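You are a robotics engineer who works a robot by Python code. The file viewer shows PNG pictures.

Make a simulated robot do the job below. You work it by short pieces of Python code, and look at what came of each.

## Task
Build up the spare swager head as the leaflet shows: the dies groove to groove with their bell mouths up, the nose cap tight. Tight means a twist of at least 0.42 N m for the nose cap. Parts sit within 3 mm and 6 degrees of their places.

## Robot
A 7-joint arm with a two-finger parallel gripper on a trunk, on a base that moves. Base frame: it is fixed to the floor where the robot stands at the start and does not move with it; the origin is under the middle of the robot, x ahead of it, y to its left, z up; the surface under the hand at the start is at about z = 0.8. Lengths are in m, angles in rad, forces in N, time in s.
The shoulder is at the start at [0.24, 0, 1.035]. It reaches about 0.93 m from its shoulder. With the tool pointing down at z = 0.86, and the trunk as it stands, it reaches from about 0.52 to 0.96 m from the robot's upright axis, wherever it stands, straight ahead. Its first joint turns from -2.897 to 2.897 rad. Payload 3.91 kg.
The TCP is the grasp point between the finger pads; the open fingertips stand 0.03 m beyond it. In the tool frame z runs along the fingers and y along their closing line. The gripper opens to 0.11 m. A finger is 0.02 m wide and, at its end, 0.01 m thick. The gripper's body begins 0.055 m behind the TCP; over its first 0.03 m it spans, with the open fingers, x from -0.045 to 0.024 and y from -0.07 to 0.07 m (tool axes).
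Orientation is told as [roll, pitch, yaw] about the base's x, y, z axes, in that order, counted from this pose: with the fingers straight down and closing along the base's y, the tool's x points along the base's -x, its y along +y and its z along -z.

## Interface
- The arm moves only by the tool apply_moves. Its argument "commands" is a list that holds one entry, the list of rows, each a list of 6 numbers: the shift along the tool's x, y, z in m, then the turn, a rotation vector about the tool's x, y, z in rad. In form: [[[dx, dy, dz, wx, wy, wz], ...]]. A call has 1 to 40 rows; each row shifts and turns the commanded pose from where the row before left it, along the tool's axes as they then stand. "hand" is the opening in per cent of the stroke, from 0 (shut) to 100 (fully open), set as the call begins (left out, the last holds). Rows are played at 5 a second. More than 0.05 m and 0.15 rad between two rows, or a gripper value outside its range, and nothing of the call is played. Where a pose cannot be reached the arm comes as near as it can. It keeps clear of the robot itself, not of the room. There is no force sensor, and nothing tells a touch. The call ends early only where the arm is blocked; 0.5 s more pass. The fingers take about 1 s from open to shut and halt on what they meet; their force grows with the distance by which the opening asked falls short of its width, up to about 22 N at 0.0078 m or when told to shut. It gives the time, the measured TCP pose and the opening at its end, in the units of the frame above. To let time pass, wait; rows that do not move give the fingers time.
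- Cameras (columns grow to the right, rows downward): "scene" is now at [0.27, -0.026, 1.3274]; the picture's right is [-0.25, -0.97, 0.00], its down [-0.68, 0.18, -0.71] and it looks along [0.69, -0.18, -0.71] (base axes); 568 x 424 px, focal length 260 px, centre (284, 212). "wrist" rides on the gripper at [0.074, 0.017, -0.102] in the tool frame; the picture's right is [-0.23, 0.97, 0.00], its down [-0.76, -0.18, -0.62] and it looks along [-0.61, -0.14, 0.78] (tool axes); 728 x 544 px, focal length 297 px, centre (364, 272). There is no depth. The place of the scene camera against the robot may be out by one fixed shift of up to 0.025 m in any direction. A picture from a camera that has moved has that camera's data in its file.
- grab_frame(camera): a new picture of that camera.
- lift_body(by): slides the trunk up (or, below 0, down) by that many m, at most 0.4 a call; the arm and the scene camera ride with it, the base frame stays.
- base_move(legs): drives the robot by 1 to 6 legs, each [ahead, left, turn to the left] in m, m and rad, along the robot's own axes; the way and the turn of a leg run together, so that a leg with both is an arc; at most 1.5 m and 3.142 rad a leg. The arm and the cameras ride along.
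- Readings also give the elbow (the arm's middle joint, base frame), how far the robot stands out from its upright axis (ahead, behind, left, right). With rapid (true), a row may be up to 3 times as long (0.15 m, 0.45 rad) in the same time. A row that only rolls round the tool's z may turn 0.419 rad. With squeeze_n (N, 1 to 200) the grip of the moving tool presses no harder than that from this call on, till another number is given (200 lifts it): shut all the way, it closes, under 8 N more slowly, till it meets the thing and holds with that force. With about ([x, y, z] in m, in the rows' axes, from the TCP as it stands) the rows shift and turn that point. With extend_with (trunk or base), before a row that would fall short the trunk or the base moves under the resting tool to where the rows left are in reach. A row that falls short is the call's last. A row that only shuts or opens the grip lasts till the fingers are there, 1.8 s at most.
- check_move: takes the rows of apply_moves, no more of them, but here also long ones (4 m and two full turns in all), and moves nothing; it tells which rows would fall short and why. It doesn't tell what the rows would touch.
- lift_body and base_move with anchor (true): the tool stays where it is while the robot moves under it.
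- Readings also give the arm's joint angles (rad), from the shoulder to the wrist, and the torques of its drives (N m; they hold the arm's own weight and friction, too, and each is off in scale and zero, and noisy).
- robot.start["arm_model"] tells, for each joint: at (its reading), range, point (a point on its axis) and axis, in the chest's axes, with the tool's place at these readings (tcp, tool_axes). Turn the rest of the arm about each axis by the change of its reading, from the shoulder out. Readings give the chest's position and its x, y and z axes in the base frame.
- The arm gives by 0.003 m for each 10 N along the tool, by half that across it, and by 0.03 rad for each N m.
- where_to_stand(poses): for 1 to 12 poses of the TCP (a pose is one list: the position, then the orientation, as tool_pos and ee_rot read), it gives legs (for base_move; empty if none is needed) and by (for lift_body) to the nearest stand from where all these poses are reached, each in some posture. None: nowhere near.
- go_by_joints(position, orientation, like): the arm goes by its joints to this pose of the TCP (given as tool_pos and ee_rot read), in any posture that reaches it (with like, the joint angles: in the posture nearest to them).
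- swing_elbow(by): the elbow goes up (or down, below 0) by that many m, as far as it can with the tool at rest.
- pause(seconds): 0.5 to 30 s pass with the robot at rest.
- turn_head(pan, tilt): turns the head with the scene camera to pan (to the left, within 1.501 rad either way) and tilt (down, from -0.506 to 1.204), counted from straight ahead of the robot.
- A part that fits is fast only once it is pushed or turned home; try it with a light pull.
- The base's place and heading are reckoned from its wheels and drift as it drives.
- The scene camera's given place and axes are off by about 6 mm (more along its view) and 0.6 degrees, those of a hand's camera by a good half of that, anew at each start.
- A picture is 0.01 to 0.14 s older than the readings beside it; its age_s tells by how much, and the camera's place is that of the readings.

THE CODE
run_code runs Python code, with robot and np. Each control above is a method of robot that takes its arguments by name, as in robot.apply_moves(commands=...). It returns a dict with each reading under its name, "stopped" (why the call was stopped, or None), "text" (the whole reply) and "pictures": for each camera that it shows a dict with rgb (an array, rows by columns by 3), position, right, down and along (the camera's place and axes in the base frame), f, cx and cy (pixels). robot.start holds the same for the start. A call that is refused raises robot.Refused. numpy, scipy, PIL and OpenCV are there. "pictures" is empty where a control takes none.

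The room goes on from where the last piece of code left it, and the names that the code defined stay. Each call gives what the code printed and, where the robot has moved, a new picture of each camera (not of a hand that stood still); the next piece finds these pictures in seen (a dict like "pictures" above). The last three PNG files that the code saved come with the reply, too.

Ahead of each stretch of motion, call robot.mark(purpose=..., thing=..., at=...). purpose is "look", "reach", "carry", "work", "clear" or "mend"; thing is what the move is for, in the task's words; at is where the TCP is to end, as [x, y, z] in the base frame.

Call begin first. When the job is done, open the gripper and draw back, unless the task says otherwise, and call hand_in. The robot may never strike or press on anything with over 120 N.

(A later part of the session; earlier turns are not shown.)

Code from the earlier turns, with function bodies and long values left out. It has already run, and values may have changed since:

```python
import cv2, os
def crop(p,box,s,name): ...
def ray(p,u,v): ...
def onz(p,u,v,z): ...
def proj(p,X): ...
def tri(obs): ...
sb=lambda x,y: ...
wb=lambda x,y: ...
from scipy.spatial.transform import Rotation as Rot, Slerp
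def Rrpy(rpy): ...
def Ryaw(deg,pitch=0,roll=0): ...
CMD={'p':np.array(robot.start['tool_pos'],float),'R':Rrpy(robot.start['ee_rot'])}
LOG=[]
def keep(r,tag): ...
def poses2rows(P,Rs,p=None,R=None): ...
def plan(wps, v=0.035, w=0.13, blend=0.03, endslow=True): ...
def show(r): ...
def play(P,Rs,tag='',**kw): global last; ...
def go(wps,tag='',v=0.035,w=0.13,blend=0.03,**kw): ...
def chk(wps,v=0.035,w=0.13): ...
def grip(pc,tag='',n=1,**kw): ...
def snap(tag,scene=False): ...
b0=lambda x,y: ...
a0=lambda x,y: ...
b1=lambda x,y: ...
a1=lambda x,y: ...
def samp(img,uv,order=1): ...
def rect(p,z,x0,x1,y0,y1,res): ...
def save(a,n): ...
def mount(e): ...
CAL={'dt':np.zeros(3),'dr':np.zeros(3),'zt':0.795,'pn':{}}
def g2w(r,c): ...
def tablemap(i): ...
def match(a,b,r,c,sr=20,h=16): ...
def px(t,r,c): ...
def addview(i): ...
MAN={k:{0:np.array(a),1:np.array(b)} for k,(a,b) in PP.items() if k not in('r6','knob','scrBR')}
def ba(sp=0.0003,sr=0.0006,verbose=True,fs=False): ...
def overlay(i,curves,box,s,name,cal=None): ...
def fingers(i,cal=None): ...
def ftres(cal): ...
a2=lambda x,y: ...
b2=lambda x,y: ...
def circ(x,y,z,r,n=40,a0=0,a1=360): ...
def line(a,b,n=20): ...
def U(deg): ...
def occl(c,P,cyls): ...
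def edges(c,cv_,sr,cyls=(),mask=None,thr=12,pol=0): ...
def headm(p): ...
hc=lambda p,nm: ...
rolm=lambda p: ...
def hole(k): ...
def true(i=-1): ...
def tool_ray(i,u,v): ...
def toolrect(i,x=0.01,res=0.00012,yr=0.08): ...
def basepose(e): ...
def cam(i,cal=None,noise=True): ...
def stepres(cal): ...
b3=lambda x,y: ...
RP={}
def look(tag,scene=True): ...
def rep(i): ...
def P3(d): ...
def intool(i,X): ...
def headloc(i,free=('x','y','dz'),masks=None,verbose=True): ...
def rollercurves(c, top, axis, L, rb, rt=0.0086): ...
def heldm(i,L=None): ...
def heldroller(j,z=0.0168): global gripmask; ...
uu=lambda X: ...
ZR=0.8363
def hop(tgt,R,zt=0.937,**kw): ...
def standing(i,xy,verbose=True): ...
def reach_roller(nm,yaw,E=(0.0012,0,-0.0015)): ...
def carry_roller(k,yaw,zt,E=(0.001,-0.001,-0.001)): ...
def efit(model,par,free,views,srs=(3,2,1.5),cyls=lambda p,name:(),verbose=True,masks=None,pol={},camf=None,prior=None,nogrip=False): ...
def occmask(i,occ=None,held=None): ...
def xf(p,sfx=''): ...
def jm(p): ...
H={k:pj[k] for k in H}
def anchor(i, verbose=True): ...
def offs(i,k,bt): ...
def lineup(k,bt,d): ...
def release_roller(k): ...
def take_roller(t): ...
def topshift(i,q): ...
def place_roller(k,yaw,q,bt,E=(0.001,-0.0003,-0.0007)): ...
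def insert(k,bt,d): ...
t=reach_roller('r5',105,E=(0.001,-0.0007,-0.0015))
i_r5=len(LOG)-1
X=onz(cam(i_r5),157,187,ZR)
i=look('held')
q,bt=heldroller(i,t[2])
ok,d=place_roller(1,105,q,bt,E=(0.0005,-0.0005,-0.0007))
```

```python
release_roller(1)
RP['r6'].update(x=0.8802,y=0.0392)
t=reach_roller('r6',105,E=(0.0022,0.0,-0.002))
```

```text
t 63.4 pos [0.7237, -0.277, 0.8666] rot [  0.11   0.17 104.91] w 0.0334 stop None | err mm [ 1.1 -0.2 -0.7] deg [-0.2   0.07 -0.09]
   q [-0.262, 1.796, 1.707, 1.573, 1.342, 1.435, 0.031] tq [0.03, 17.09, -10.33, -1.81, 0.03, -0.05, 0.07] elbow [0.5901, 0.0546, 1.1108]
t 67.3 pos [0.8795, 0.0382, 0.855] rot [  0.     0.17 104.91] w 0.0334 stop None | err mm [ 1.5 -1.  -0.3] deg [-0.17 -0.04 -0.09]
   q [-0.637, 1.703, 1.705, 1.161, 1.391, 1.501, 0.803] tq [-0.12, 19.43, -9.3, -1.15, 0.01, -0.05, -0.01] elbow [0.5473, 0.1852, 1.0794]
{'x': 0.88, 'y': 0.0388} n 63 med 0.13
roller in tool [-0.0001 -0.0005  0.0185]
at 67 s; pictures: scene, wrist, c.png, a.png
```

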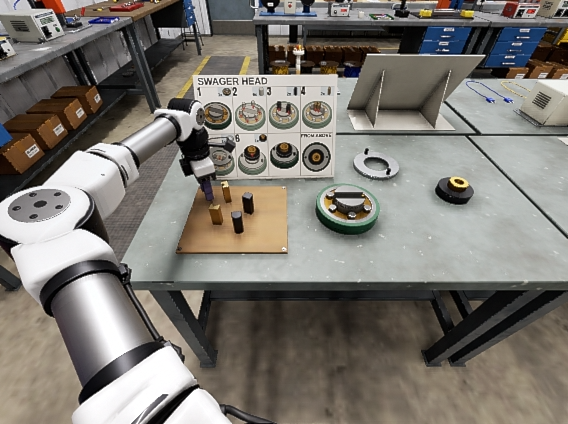

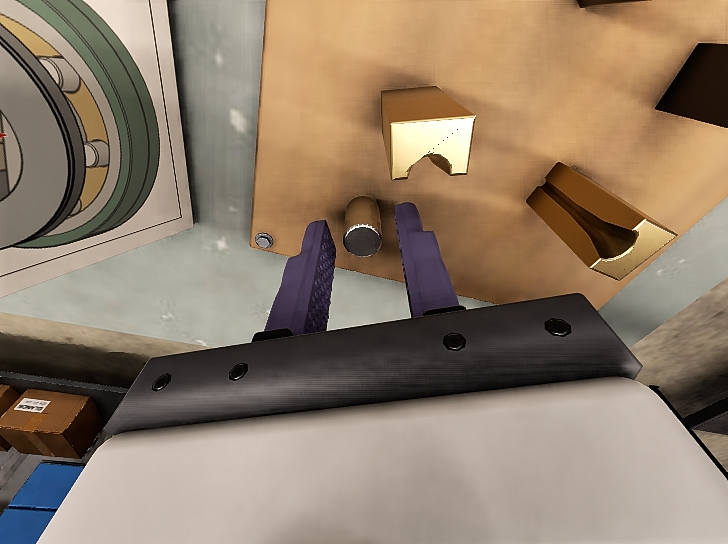

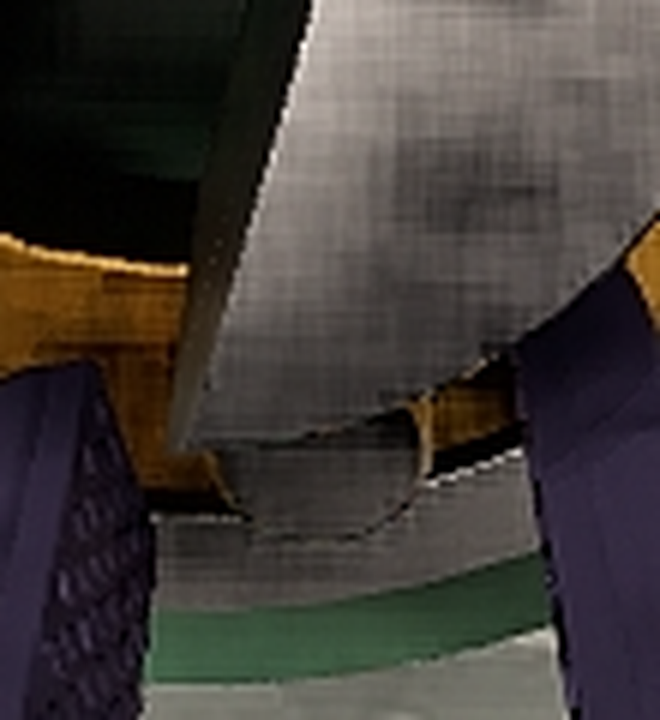

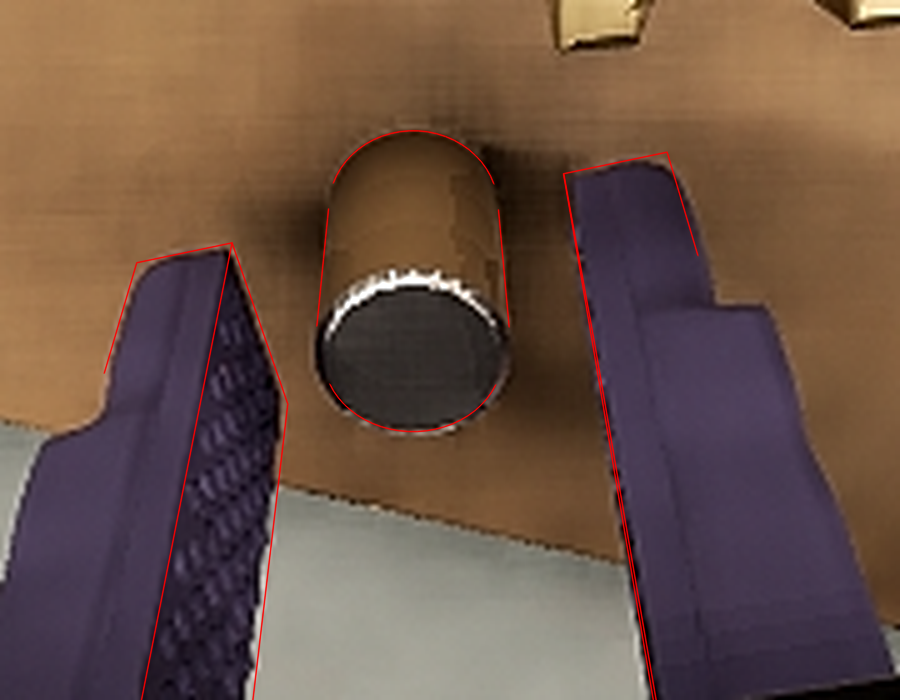

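```python
i_r6=len(LOG)-1
r=grip(13,squeeze_n=7)
i=look('held'); q,bt=heldroller(i,t[2]); bt[1]=-0.0003; print(bt)
ok=0.017<r['grip_width']<0.0195 and abs(q['x'])<0.002 and abs(q['ax'])<3
if ok: ok,d=place_roller(4,105,q,bt,E=(0.002,-0.0015,-0.002))
print(ok)
```

```text
t 69.0 pos [0.8794, 0.0383, 0.8549] rot [  0.     0.17 104.91] w 0.0183 stop None | err mm [ 1.4 -0.9 -0.4] deg [-0.17 -0.04 -0.09]
   q [-0.637, 1.703, 1.705, 1.161, 1.391, 1.499, 0.803] tq [0.02, 19.51, -9.29, -1.44, 0.0, -0.01, 0.06] elbow [0.5473, 0.1852, 1.0794]
{'x': 0.0, 'y': -0.0004, 'ax': -0.482, 'ay': 0.1702} n 43 med 0.1
[-0.0003 -0.0003  0.05  ]
t 73.3 pos [0.7541, -0.3815, 0.8907] rot [  0.     0.17 104.91] w 0.0183 stop None | err mm [ 1.8 -0.5  1.4] deg [-0.17 -0.04 -0.09]
   q [0.072, 1.768, 1.709, 1.145, 1.335, 1.527, 0.113] tq [0.15, 19.42, -9.44, -2.06, 0.04, -0.16, 0.04] elbow [0.5924, -0.0571, 1.0996]
top shift in hand mm -0.59
anchor n 118 corr [ 0.9 -1.9 -0.9  0.4  0.3 -0.1] tool [ 0.7551 -0.3848  0.8894] tool-cmd [ 2.8 -3.7  0.1]
pocket - roller foot, mm [ -1.76   4.45 -10.63]
t 74.4 pos [0.7528, -0.3773, 0.8804] rot [  0.     0.17 104.91] w 0.0183 stop None | err mm [ 2.3 -0.7 -0.1] deg [-0.17 -0.04 -0.09]
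   q [0.051, 1.759, 1.714, 1.175, 1.34, 1.511, 0.105] tq [0.07, 19.03, -9.58, -2.14, 0.05, -0.01, 0.08] elbow [0.5915, -0.0527, 1.0959]
anchor n 123 corr [ 0.7 -1.1 -0.2  0.1 -0.1 -0.3] tool [ 0.7541 -0.379   0.8808] tool-cmd [ 3.6 -2.4  0.4]
pocket - roller foot, mm [-0.8  -1.3  -2.07]
CHECK
False
at 74 s; pictures: scene, wrist, a.png
```

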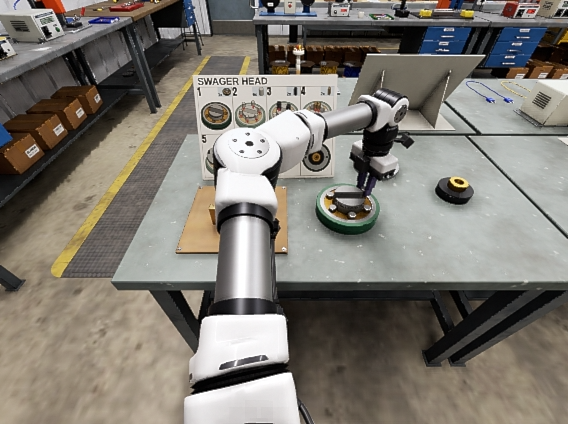

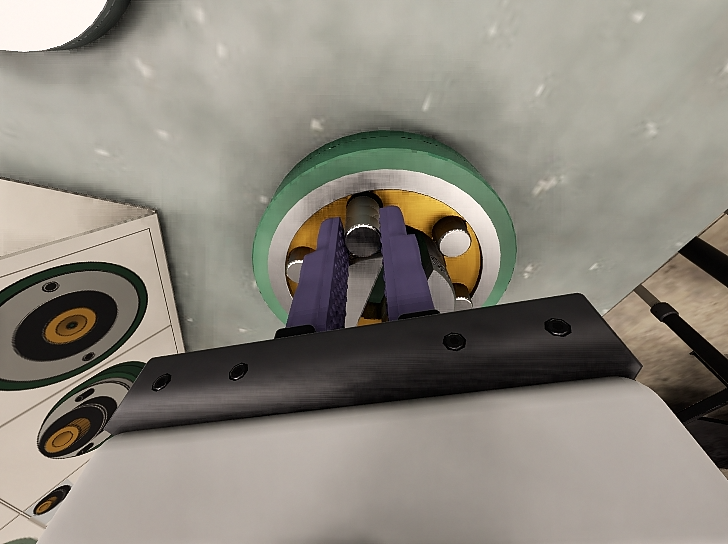

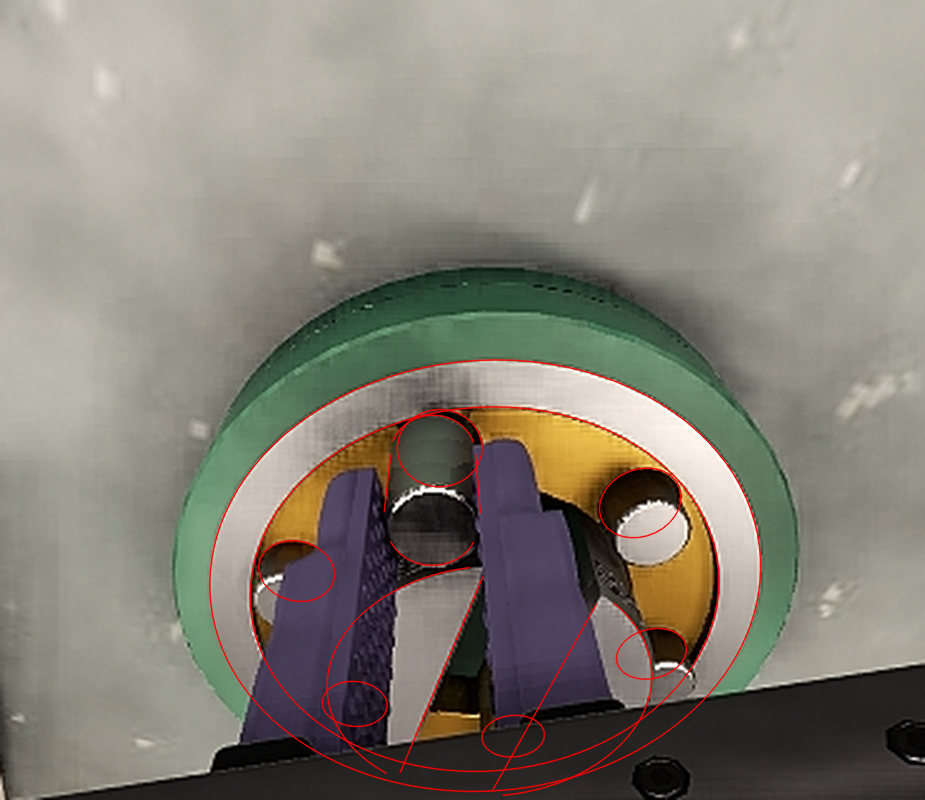

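```python
i=len(LOG)-1
q2,bt2=heldroller(i,t[2]); print(bt2); bt=np.array([bt2[0],-0.0003,bt[2]]); d=offs(i,4,bt)
a=CMD['p']+[d[0],d[1],0]; dz=d[2]-(bt[2]-0.0372)
P=[a,a+[0,0,-0.0005],a+[0,0,-0.003],a+[0,0,-0.008],a+[0,0,dz+0.002],a+[0,0,dz]]
play(P,[CMD['R']]*len(P)); i=look('in hole4'); d=offs(i,4,bt); topshift(i,q2); crop(LOG[i],(310,160,420,280),6,'b.png')
```

```text
{'x': -0.0006, 'y': -0.0001, 'ax': 1.2996, 'ay': -0.6309} n 44 med 0.25
[ 0.0001 -0.0005  0.05  ]
anchor n 123 corr [ 0.7 -1.1 -0.2  0.1 -0.1 -0.3] tool [ 0.7541 -0.379   0.8808] tool-cmd [ 3.6 -2.4  0.4]
pocket - roller foot, mm [-0.9  -0.95 -2.07]
t 76.0 pos [0.7521, -0.3784, 0.8664] rot [ -0.17   0.11 104.91] w 0.0183 stop None | err mm [ 2.5 -0.9  0.8] deg [-0.07 -0.2  -0.09]
   q [0.051, 1.742, 1.726, 1.189, 1.356, 1.489, 0.093] tq [0.56, 18.09, -9.21, -0.44, -0.55, 0.28, 0.02] elbow [0.5918, -0.0548, 1.0905]
anchor n 95 corr [ 1.1 -1.6  0.4  0.2  0.9  0.4] tool [ 0.7527 -0.3801  0.8665] tool-cmd [ 3.1 -2.6  0.9]
pocket - roller foot, mm [ 0.45  0.08 12.27]
top shift in hand mm 0.38
at 76 s; pictures: scene, wrist, b.png
```

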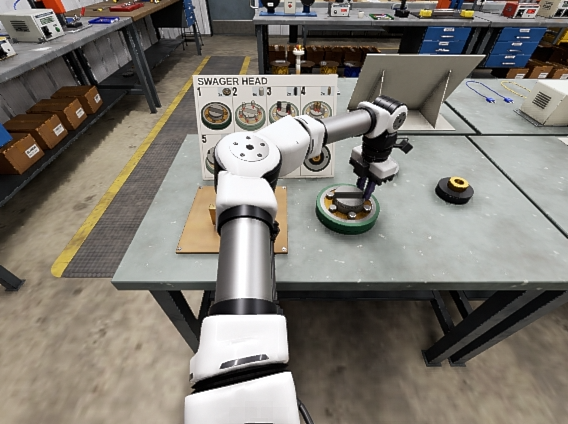

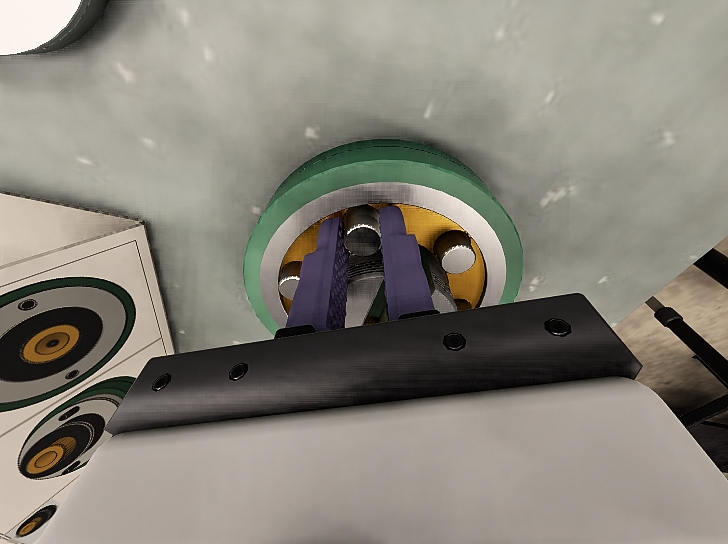

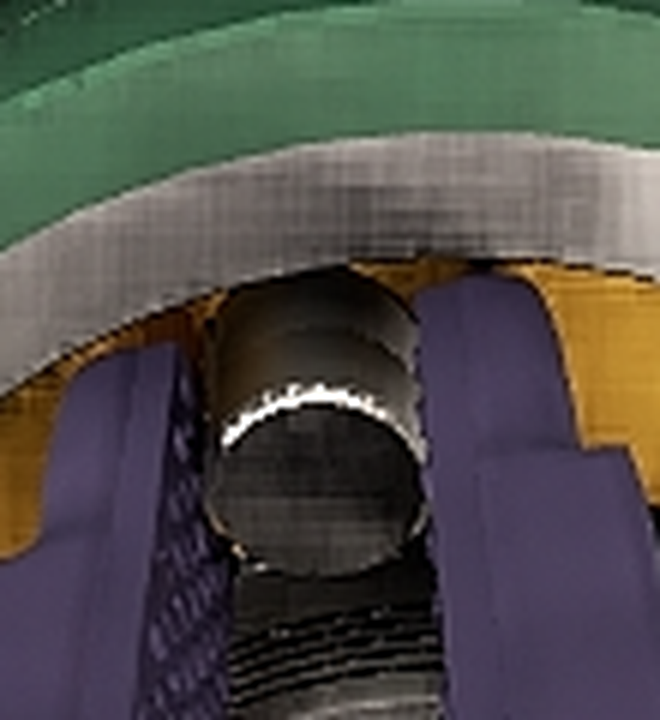

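```python
release_roller(4)
tags={e['tag']:i for i,e in enumerate(LOG)}
vb=[1,2,3,tags['at r2'],tags['at r4'],i_r5,i_r6]; print(vb)
for j in vb[3:]: addview(j)
MAN['scrBL'][tags['at r4']]=np.array([695.5,177.5]);MAN['scrBL'][i_r5]=np.array([92,199.7]);MAN['scrBL'][i_r6]=np.array([264,240.7])
MAN['scrBR']={0:np.array(b0(100,998)),1:np.array(b1(87,995)),2:np.array([359,320]),4:np.array([145,275.3]),tags['at r2']:np.array([240,187]),tags['at r4']:np.array([248.5,266.5])}
del MAN['scrBR']
keepn={k:v for k,v in CAL['pn'].items()}
ba(sp=0.0007,sr=0.0012)
for k,v in keepn.items(): CAL['pn'].setdefault(k,v)
save(np.vstack([np.hstack([rect(cam(j),0.865,0.71,0.89,-0.10,0.05,0.00042) for j in js]) for js in(vb[:4],vb[3:])]),'a.png')
```

```text
t 76.5 pos [0.7493, -0.3788, 0.865] rot [ -0.17   0.11 104.91] w 0.0325 stop None | err mm [-0.3 -1.3 -0.6] deg [-0.07 -0.2  -0.09]
   q [0.051, 1.742, 1.726, 1.192, 1.356, 1.487, 0.089] tq [0.24, 19.15, -9.67, -2.16, -0.05, 0.05, 0.11] elbow [0.5918, -0.0548, 1.0905]
[1, 2, 3, 11, 17, 29, 36]
view 11 matches 1 tracks 93
view 17 matches 8 tracks 95
view 29 matches 5 tracks 95
view 36 matches 1 tracks 95
dt mm [ 2.5901  0.4288 -0.0429] +- [0.221  0.1913 0.3903] dr deg [ 0.0613 -0.3962 -0.2678] +- [0.0456 0.0612 0.0792] zt 0.7972 +- 0.58 fs 1.0 cost 84.9 n 475
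0 start n 36 rms 0.15 [ 0.06 -0.26 -0.18 -0.56 -1.   -0.49]
1 in1 n 31 rms 0.12 [-0.14  1.32 -0.05  1.2   1.56  2.74]
2 pre1 n 9 rms 0.33 [-0.71  0.69 -0.27  0.19  0.16 -0.47]
3 g1c n 9 rms 0.14 [ 0.    0.21 -0.28  0.95 -0.2  -0.39]
4 pre r1 n 9 rms 0.24 [-0.   -0.15  0.41  0.4   0.46  0.1 ]
5 at r1 n 9 rms 0.16 [-0.2  -0.69  0.12 -0.58 -0.63 -1.28]
11 at r2 n 1 rms 0.01 [-0.   -0.06 -0.12 -0.1  -0.01  0.01]
17 at r4 n 5 rms 0.22 [ 0.21  0.51  0.06 -1.04 -0.81 -0.1 ]
29 at r5 n 5 rms 0.08 [ 0.54 -1.07  0.05  0.37 -0.39  0.03]
36 at r6 n 1 rms 0.03 [ 0.24 -0.51  0.27 -0.06  0.05  0.21]
at 77 s; pictures: scene, wrist, c.png, a.png
```

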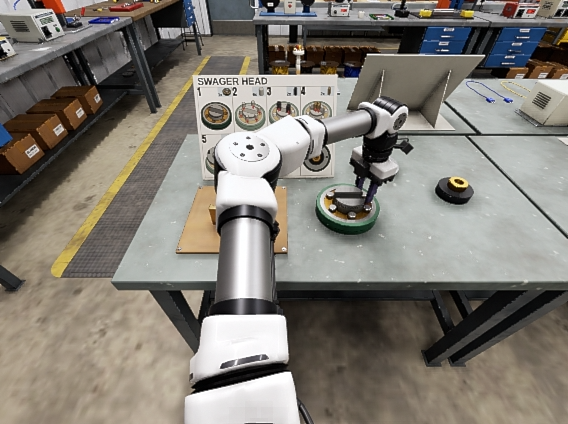

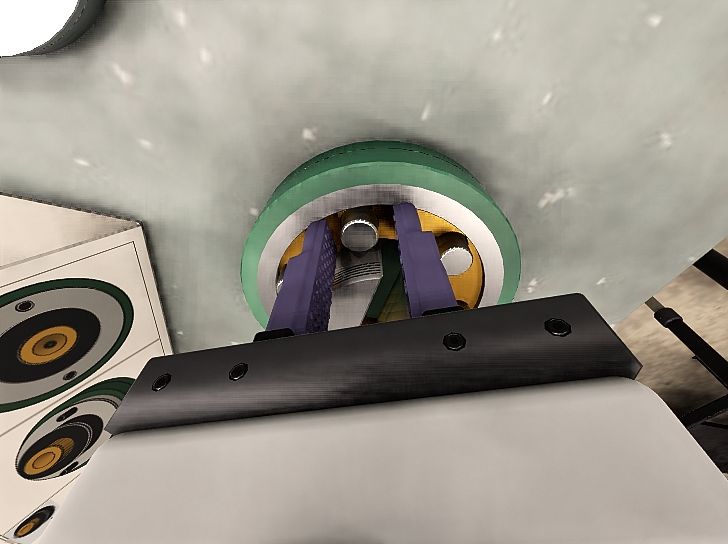

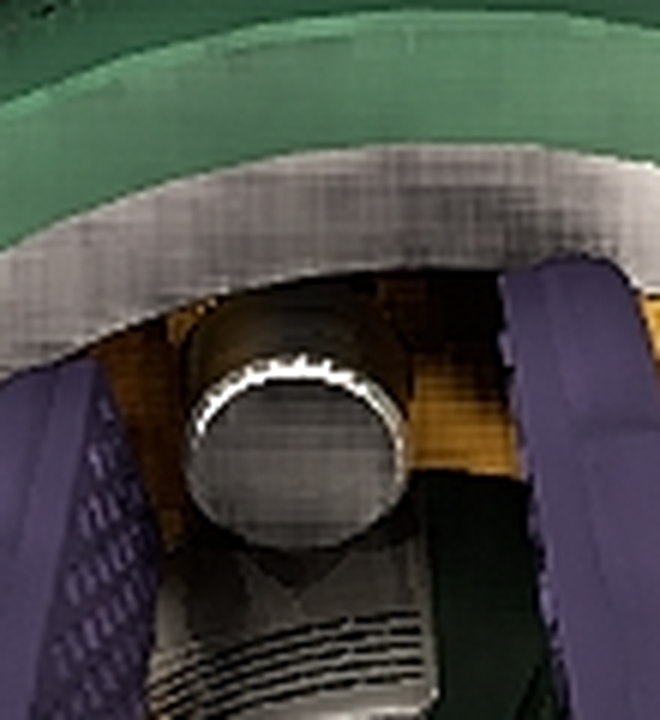

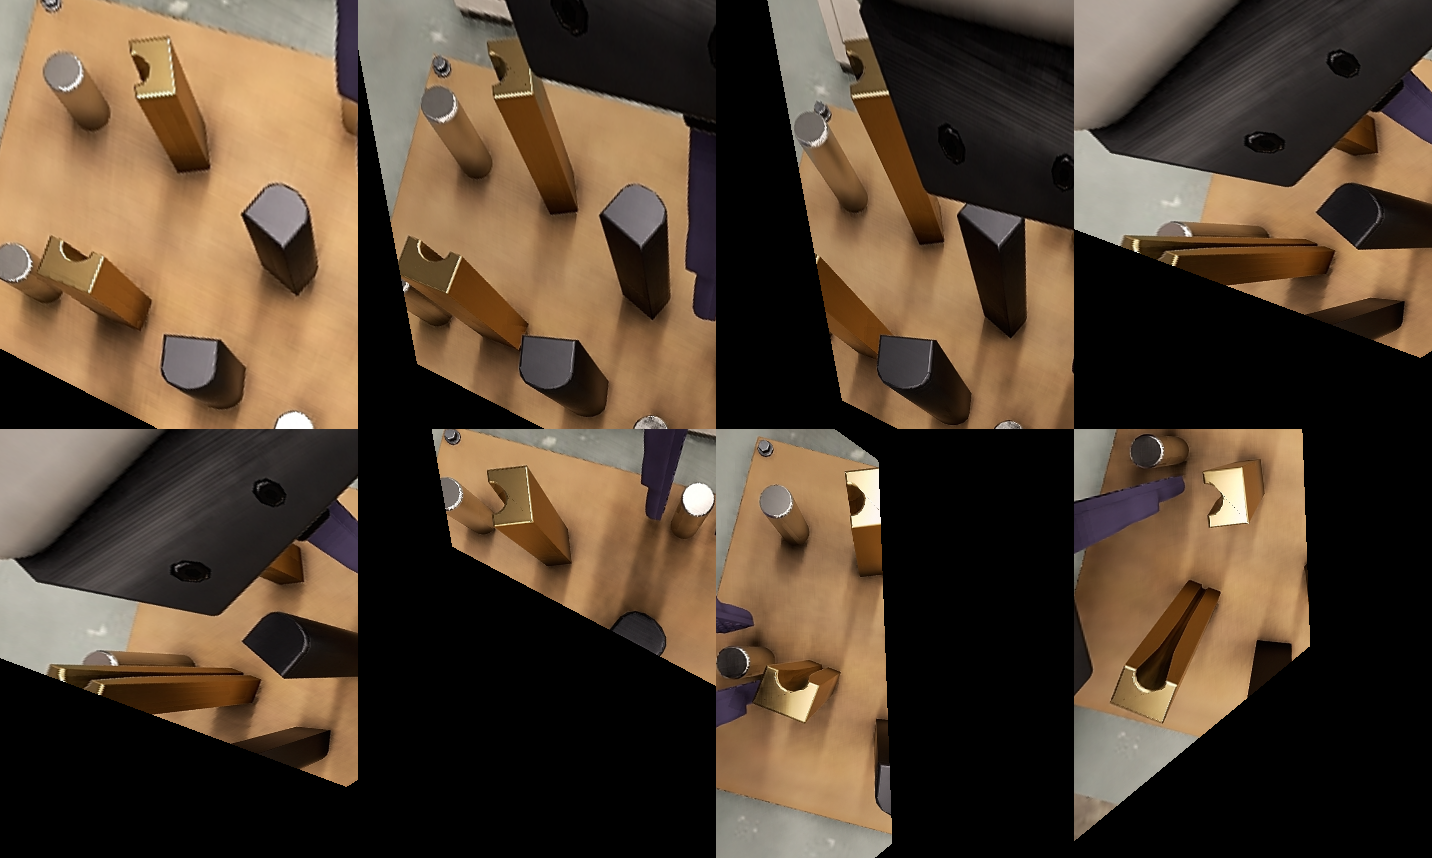

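```python
def section(kind,p):
    if kind=='d':
        W,T=p['Wd'],p['Td']; return np.array([[-T/2,-W/2],[T/2,-W/2],[T/2,W/2],[-T/2,W/2]])
    W,T,s=p['Wh'],p['Th'],p['sh']; r=(W*W/4+s*s)/(2*s); al=np.arcsin(min(1,W/2/r)); a=np.linspace(-al,al,9)
    return np.vstack([[[-T/2,-W/2]],np.stack([T/2-r+r*np.cos(a),r*np.sin(a)],1),[[-T/2,W/2]]])
def prismcurves(c,kind,p,top,Rm,L,vis=None,inner=False,zmin=None):
    # Rm columns: front, side, up
    S=section(kind,p); n=len(S); f=lambda q,z:top+Rm@np.array([q[0],q[1],z]); cl=Rm.T@(c['position']-top)
    if vis is None: vis=[float(np.dot([S[(k+1)%n][1]-S[k][1],S[k][0]-S[(k+1)%n][0]],cl[:2]-S[k]))>0 for k in range(n)]
    o={}
    for k in range(n):
        a,b=S[k],S[(k+1)%n]; ln=np.linalg.norm(b-a); m=10 if ln>0.012 else 3; a2,b2=a+(b-a)*0.1,b-(b-a)*0.1
        groove=kind=='d' and k==1
        def seg(z,nm):
            if groove: o[nm+'a']=line(f(a2,z),f(a+(b-a)*0.18,z),2); o[nm+'b']=line(f(b-(b-a)*0.18,z),f(b2,z),2)
            else: o[nm]=line(f(a2,z),f(b2,z),m)
        if vis[k]:
            if zmin is None: seg(-L,'b%d'%k)
            if inner: seg(0,'i%d'%k)
        else: seg(0,'t%d'%k)
        if vis[k]!=vis[k-1] or (inner and vis[k] and (kind=='d' or k in(0,n-1))): o['v%d'%k]=line(f(a,-0.002),f(a,-(zmin or L)+0.002),16)
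    return o,vis
def Rz(deg): return Rot.from_euler('z',deg,degrees=True).as_matrix()
G={'Wd':0.024,'Td':0.0165,'Wh':0.0235,'Th':0.023,'sh':0.008,'zd':0.8655,'zh':0.864,'zb':0.8055}
PT={'h1':(0.7385,-0.0303,178),'h2':(0.801,-0.0675,-42),'d1':(0.7785,0.0205,-21),'d2':(0.8615,-0.0145,95)}
for k,(x,y,a) in PT.items(): G.update({'x'+k:x,'y'+k:y,'a'+k:a})
USE={'h1':[1,2,3],'h2':[1,2,3,11],'d1':[1,2,29,36],'d2':[1,2,17,36]}
VIS={}
for j in vb: G.update({'ox%d'%j:0.,'oy%d'%j:0.,'oz%d'%j:0.})
def allm(p):
    o={}
    for k,js in USE.items():
        for j in js:
            top=np.array([p['x'+k]+p['ox%d'%j],p['y'+k]+p['oy%d'%j],p['z'+k[0]]+p['oz%d'%j]])
            cv_,VIS[k,j]=prismcurves(CC[j],k[0],p,top,Rz(p['a'+k]),p['z'+k[0]]-p['zb'],VIS.get((k,j)))
            o.update({k+n+'@%d'%j:v for n,v in cv_.items()})
    return o
CC={j:cam(j) for j in vb}
G=efit(allm,G,list(G),vb,srs=(5,3,2,1.5),prior={k:0.0005 for k in G if k[0]=='o'})
cur=allm(G)
overlay(2,[v for k,v in cur.items() if k.endswith('@2')],(420,20,728,320),3.4,'a.png');overlay(36,[v for k,v in cur.items() if k.endswith('@36')],(360,70,700,300),3.6,'b.png');overlay(11,[v for k,v in cur.items() if k.endswith('@11')],(460,130,728,330),3.6,'c.png');
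```

```text
{'Wd': 0.0238, 'Td': 0.0169, 'Wh': 0.0239, 'Th': 0.023, 'sh': 0.0066, 'zd': 0.8653, 'zh': 0.8641, 'zb': 0.8063, 'xh1': 0.7376, 'yh1': -0.0289, 'ah1': 174.4507, 'xh2': 0.8015, 'yh2': -0.0671, 'ah2': -41.2809, 'xd1': 0.7789, 'yd1': 0.0208, 'ad1': -20.6951, 'xd2': 0.8618, 'yd2': -0.0136, 'ad2': 96.5123, 'ox1': -0.0001, 'oy1': -0.0003, 'oz1': 0.0003, 'ox2': -0.0001, 'oy2': -0.0002, 'oz2': -0.0, 'ox3': -0.0001, 'oy3': -0.0001, 'oz3': 0.0002, 'ox11': 0.0002, 'oy11': 0.001, 'oz11': -0.0005, 'ox17': 0.0001, 'oy17': -0.0002, 'oz17': -0.0001, 'ox29': -0.0001, 'oy29': -0.0001, 'oz29': 0.0001, 'ox36': 0.0001, 'oy36': -0.0, 'oz36': -0.0001} n 1004 med 0.11
at 77 s; pictures: a.png, b.png, c.png
```

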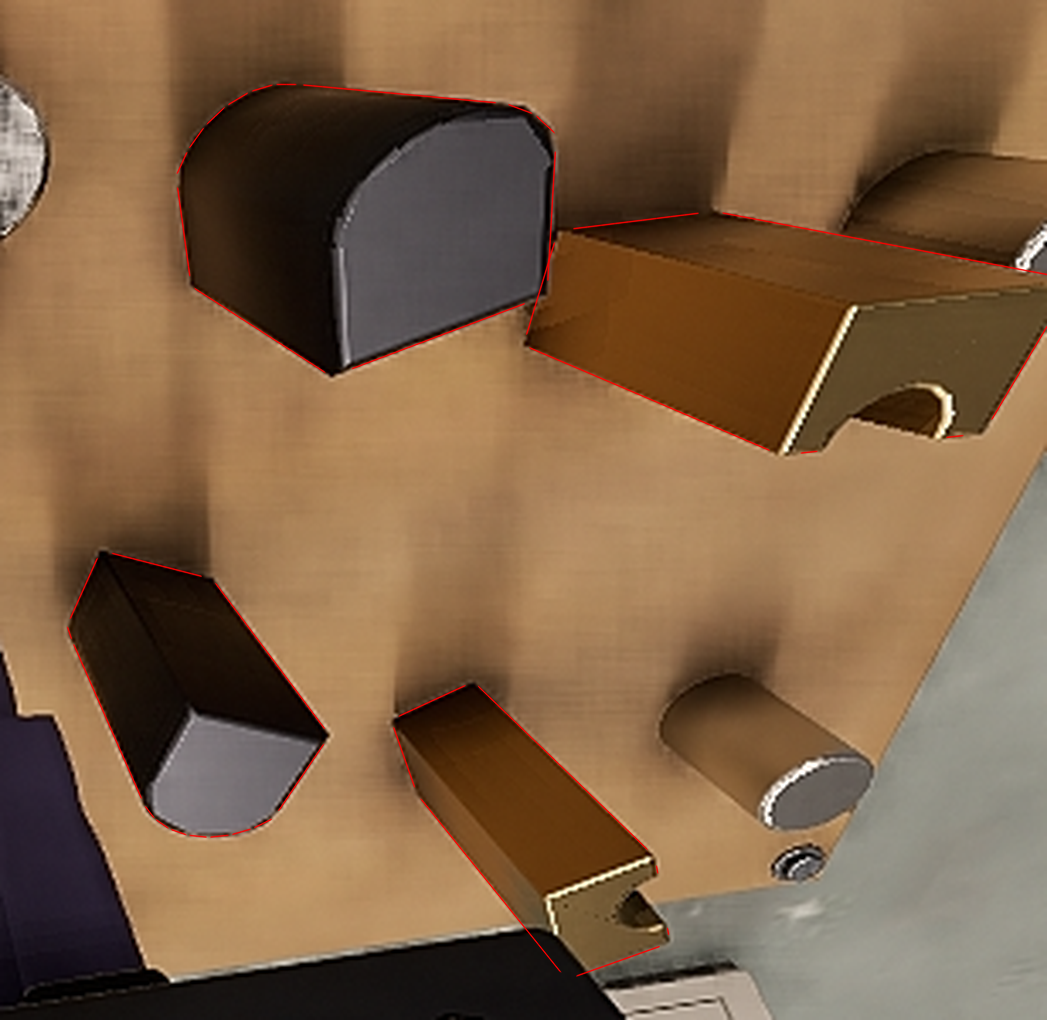

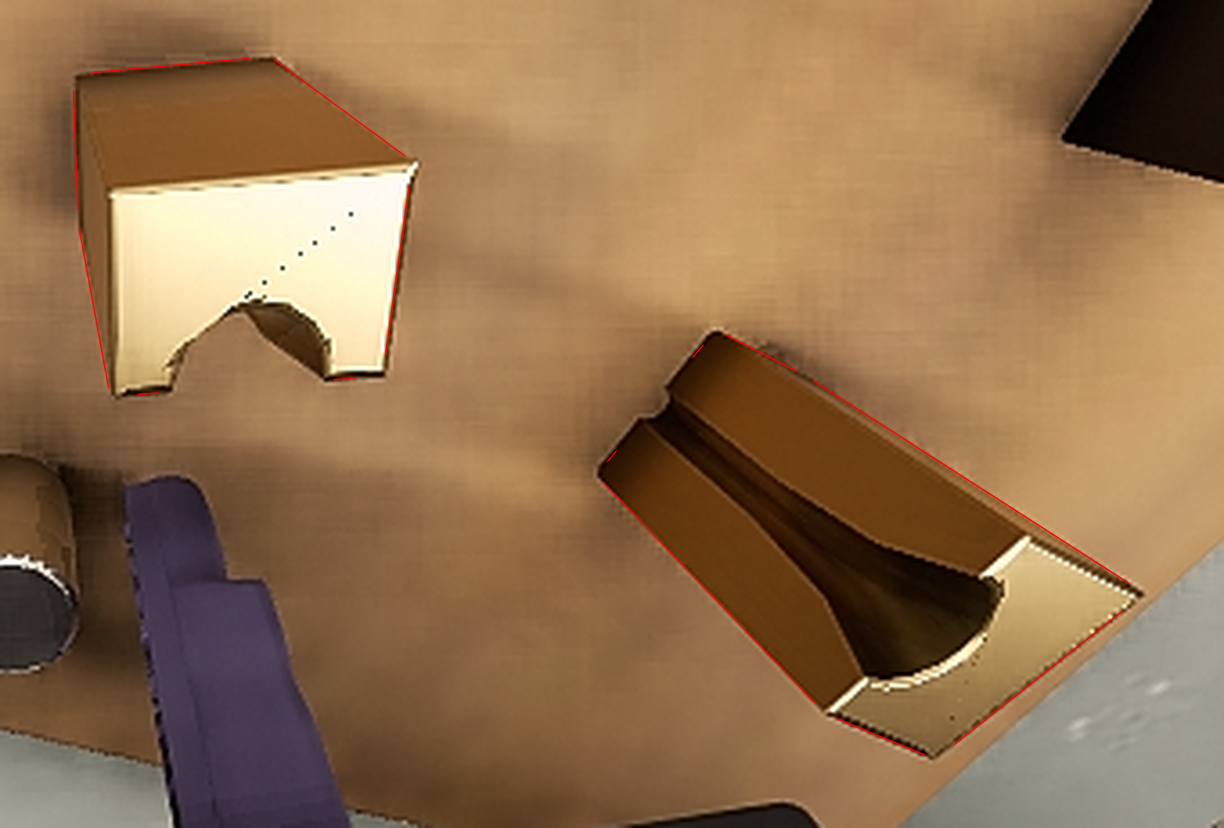

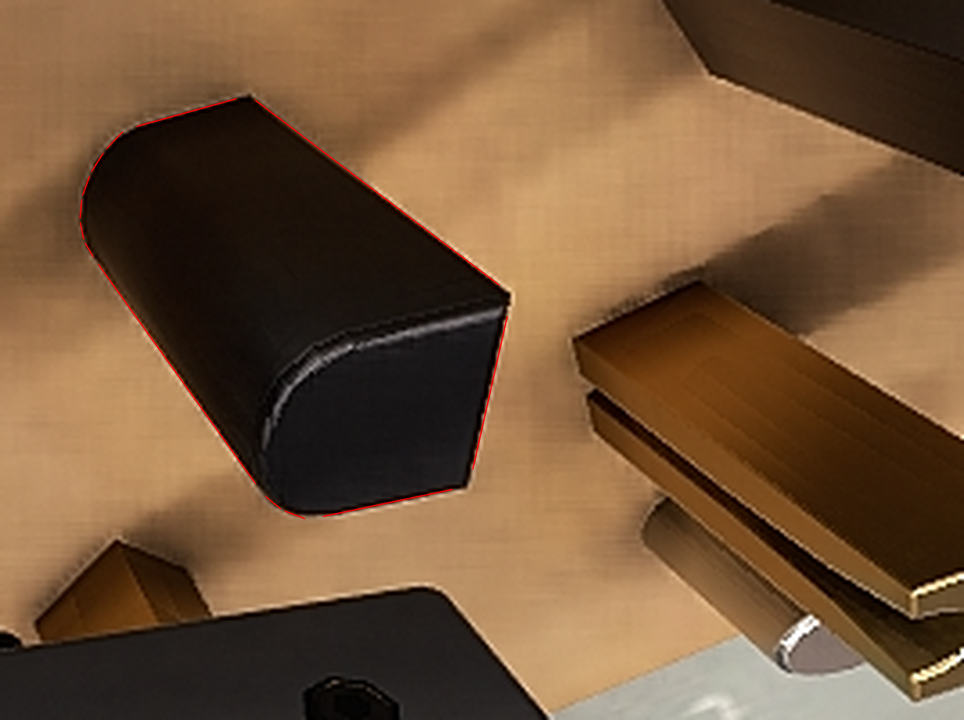

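```python
print([(i,e['tag']) for i,e in enumerate(LOG)][13:])
H.update(efit(headm,H,['x','y','ah','as'],[1,2,3],cyls=hc))
for j in(13,19,32,34): anchor(j)
def L2W(s,t,z): return np.array([H['x'],H['y'],0])+U(H['as'])*s+U(H['as']+90)*t+[0,0,z]
def srect(j,z,res=0.00016,a=0.05,b=0.03):
    c=cam(j); T,S=np.meshgrid(np.arange(-b,b,res),np.arange(-a,a,res),indexing='ij')
    P=np.array([H['x'],H['y'],z])+S[...,None]*U(H['as'])+T[...,None]*U(H['as']+90)
    im=samp(np.asarray(c['rgb']).astype(float),proj(c,P),3); im=255*(np.clip(im,0,255)/255)**0.5
    for t in(-0.0125,0.0125): im[int((t+b)/res),::4]=(255,0,0)
    rr=np.hypot(S,T); im[(abs(rr-0.0425)<res*0.4)&((np.arange(T.shape[0])%3==0)[:,None])]=(255,0,0)
    return im
save(np.vstack([np.hstack([srect(j,z) for j in(19,32)]) for z in(0.811,0.8288,0.8595)]),'a.png')
```

```text
[(13, 'pre hole0'), (14, 'over hole0'), (15, 'in hole0'), (16, 'released 0'), (17, 'at r4'), (18, 'held'), (19, 'pre hole5'), (20, 'over hole5'), (21, 'in hole5'), (22, 'released 5'), (23, 'at r3'), (24, 'held'), (25, 'pre hole2'), (26, 'over hole2'), (27, 'in hole2'), (28, 'released 2'), (29, 'at r5'), (30, 'held'), (31, 'held'), (32, 'pre hole1'), (33, 'over hole1'), (34, 'in hole1'), (35, 'released 1'), (36, 'at r6'), (37, 'held'), (38, 'pre hole4'), (39, 'over hole4'), (40, 'in hole4'), (41, 'released 4')]
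{'x': 0.7396, 'y': -0.3292, 'ah': 45.427, 'as': 75.2358} n 961 med 0.26
anchor n 181 corr [ 0.5 -1.3  0.   0.3 -0.2 -1.3] tool [ 0.7786 -0.2887  0.8875] tool-cmd [ 1.2 -0.1 -0.8]
anchor n 176 corr [-0.7  0.6 -0.2 -0.1 -0.2 -2. ] tool [ 0.7933 -0.3407  0.8868] tool-cmd [ 1.1  2.  -1.2]
anchor n 188 corr [ 1.6 -1.4 -1.3  0.9  1.4 -1. ] tool [ 0.7265 -0.2771  0.8853] tool-cmd [ 2.2 -2.2 -2.7]
anchor n 168 corr [ 1.4 -1.1  0.3  0.5 -0.2 -1.5] tool [ 0.7259 -0.278   0.8668] tool-cmd [ 3.3 -1.1 -0.5]
at 77 s; pictures: a.png
```

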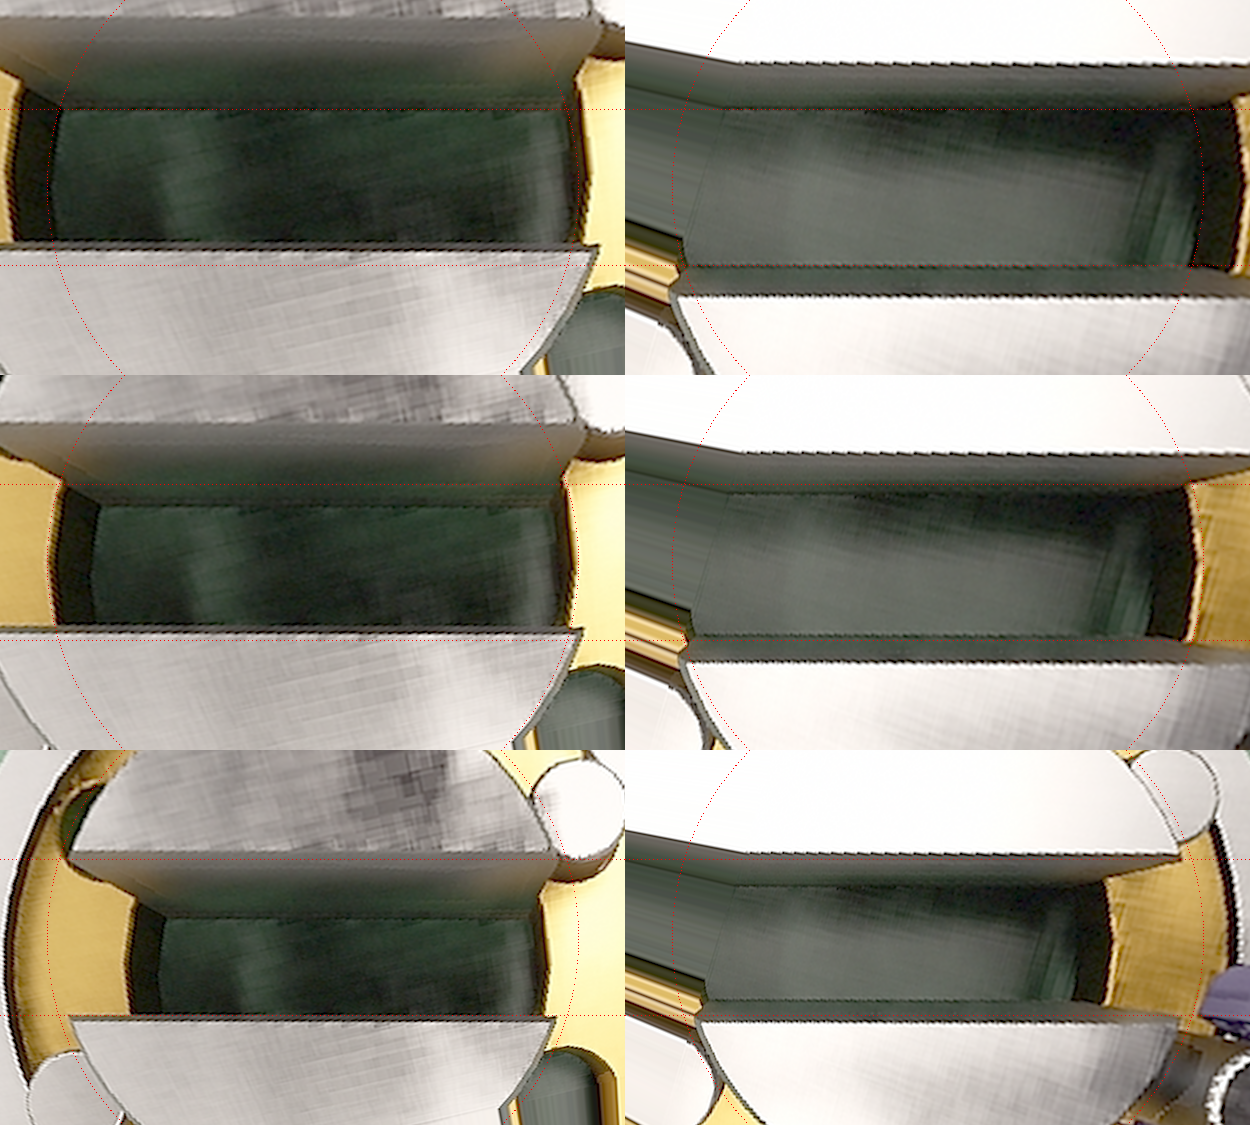

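```python
H['as']=75.37;H['ah']=45.38
def partfit(i,k,free=('x','y','a'),G0=None):
    c=cam(i); vis=[None]
    def m(p):
        o,vis[0]=prismcurves(c,k[0],G,np.array([p['x'],p['y'],G['z'+k[0]]+p['dz']]),Rz(p['a']),G['z'+k[0]]-G['zb'],vis[0]); return o
    p=efit(m,{'x':G['x'+k],'y':G['y'+k],'a':G['a'+k],'dz':0.},list(free)+['dz'],[i],srs=(6,3,2,1.5),prior={'a':1.0,'dz':0.0006})
    return p,m(p)
def reach_part(k,yaw,E,zt=0.955):
    tgt=np.array([G['x'+k],G['y'+k],G['z'+k[0]]+0.017])
    robot.mark(purpose='reach',thing={'h':'hammer','d':'die'}[k[0]],at=list(tgt))
    hop(tgt-np.array(E),Ryaw(yaw),zt=zt,hand=35)
    i=look('at '+k); p,cv=partfit(i,k); t=intool(i,[p['x'],p['y'],G['z'+k[0]]+p['dz']]); c=cam(i)
    da=(p['a']-np.degrees(np.arctan2(-c['R'][1,0],-c['R'][0,0]))+90)%180-90
    print('part in tool',t,'yaw off',round(da,2))
    overlay(i,list(cv.values())+fingers(i),(280,140,460,300),5,'a.png'); return t,da
t,da=reach_part('h2',138.7,(0.002,-0.0005,-0.002))
```

```text
t 80.1 pos [0.8007, -0.0666, 0.8826] rot [  0.     0.29 138.54] w 0.0386 stop None | err mm [ 1.2 -0.  -0.5] deg [-0.19 -0.21 -0.16]
   q [-0.648, 1.815, 1.693, 1.539, 1.321, 1.457, -0.138] tq [0.07, 16.65, -10.44, -1.89, 0.09, -0.13, 0.04] elbow [0.5405, 0.182, 1.1181]
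{'x': 0.8004, 'y': -0.0668, 'a': -42.0053, 'dz': -0.0001} n 85 med 0.12
part in tool [-0.0005 -0.0001  0.0185] yaw off -0.52
at 80 s; pictures: scene, wrist, a.png
```

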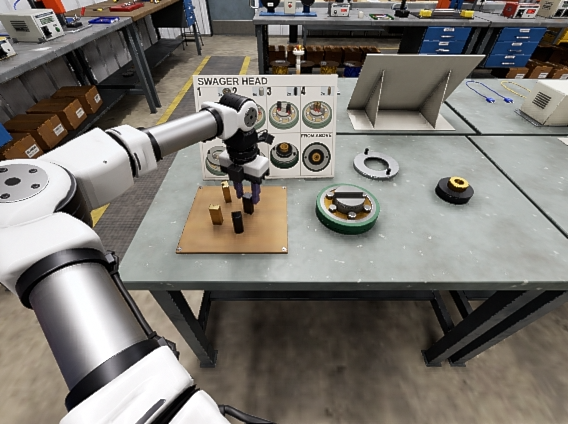

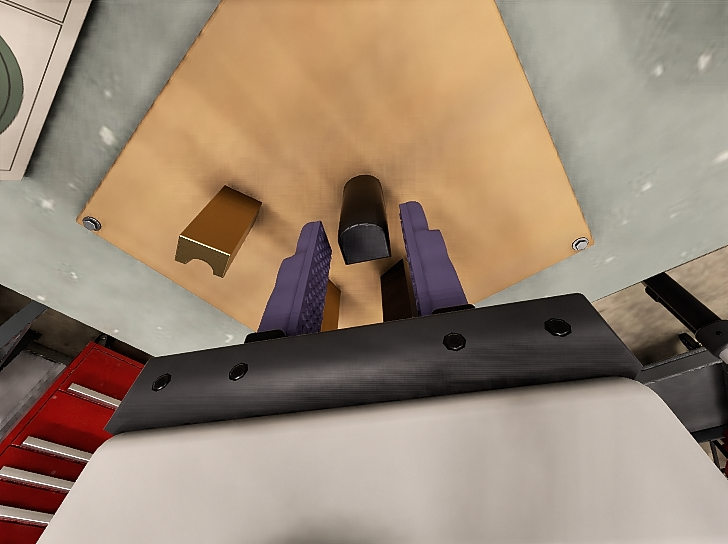

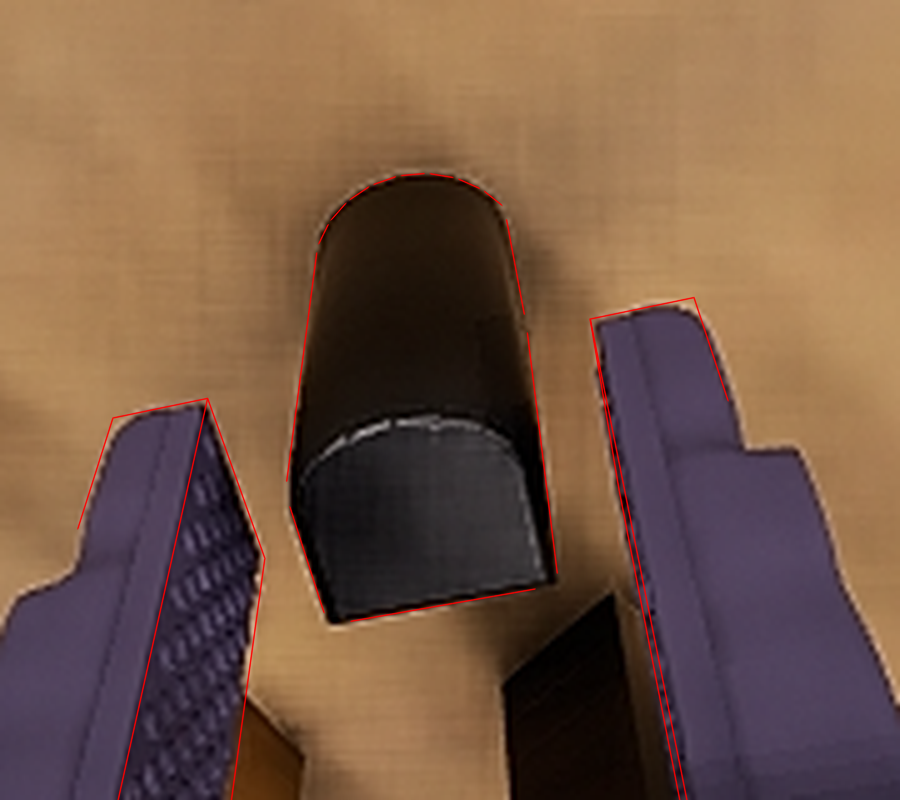

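```python
def heldpart(i,k,facing,q0,free=('x','y','ax','ay'),zmin=None,verbose=True):
    c=cam(i); vis=[None]; L=G['z'+k[0]]-G['zb']
    def pose(q):
        Rm=Rot.from_rotvec(np.radians([-q['ay'],q['ax'],0])).as_matrix()@np.diag([facing,-facing,-1.])
        return np.array([q['x'],q['y'],q['z']]),Rm
    def m(q):
        t,Rm=pose(q); o,vis[0]=prismcurves(c,k[0],G,c['p']+c['R']@t,c['R']@Rm,L,vis[0],zmin=zmin)
        return o
    mk=np.zeros((544,728),np.uint8)
    for sg in(-1,1):
        P=np.array([[x,sg*(c['w']/2+d),z] for x in(0.002,0.0105) for d in(0.0003,0.015) for z in(0.0305,-0.03)])@c['R'].T+c['p']
        cv2.fillConvexPoly(mk,cv2.convexHull(proj(c,P).astype(np.int32)),1)
        P=np.array([[x,sg*(c['w']/2+d),z] for x in(-0.0105,0.0105) for d in(0.0003,0.015) for z in(0.0305,-0.03)])@c['R'].T+c['p']
        cv2.fillConvexPoly(mk,cv2.convexHull(proj(c,P).astype(np.int32)),1)
    q=efit(m,q0,list(free),[i],srs=(4,2,1.5),nogrip=True,masks={i:cv2.dilate(mk,np.ones((3,3),np.uint8))>0},verbose=verbose,prior={f:s for f,s in(('y',0.0005),('ay',1.0)) if f in free})
    t,Rm=pose(q); return q,t+Rm@[0,0,-L-0.0005],m(q)
def take_part(k,facing,t,da,xo=0.0):
    d=CMD['R']@np.array([t[0]-xo,t[1]+0.0004,t[2]-0.017]); Rn=Rz(da)@CMD['R']
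    r=play([CMD['p']+d]*5,[Rn]*5,hand=16,squeeze_n=7)
    if r['grip_width']>0.0245: r=grip(15)
    i=look('held '+k); zt=intool(i,[0,0,0])*0; z=0.5*(0.017+cam(i)['p'][2]-G['z'+k[0]])
    q,bt,cv=heldpart(i,k,facing,{'x':xo,'y':-0.0003,'z':z,'ax':0,'ay':0}); print('z',round(z,4),'foot',bt)
    overlay(i,list(cv.values()),(300,150,440,290),6,'a.png'); return q,bt
q,bt=take_part('h2',1,t,da,xo=0.0015)
```

```text
t 81.6 pos [0.7981, -0.0666, 0.8819] rot [ -0.17   0.23 138.08] w 0.0238 stop None | err mm [ 0.3 -1.2  0.4] deg [-0.02 -0.29 -0.1 ]
   q [-0.653, 1.815, 1.693, 1.548, 1.325, 1.456, -0.136] tq [0.2, 16.62, -10.19, -2.04, -0.05, -0.05, 0.1] elbow [0.5397, 0.1877, 1.1224]
{'x': 0.001, 'y': 0.0002, 'ax': -0.0679, 'ay': -0.4031} n 54 med 0.14
z 0.0174 foot [ 0.0009 -0.0003  0.0756]
at 82 s; pictures: scene, wrist, a.png
```

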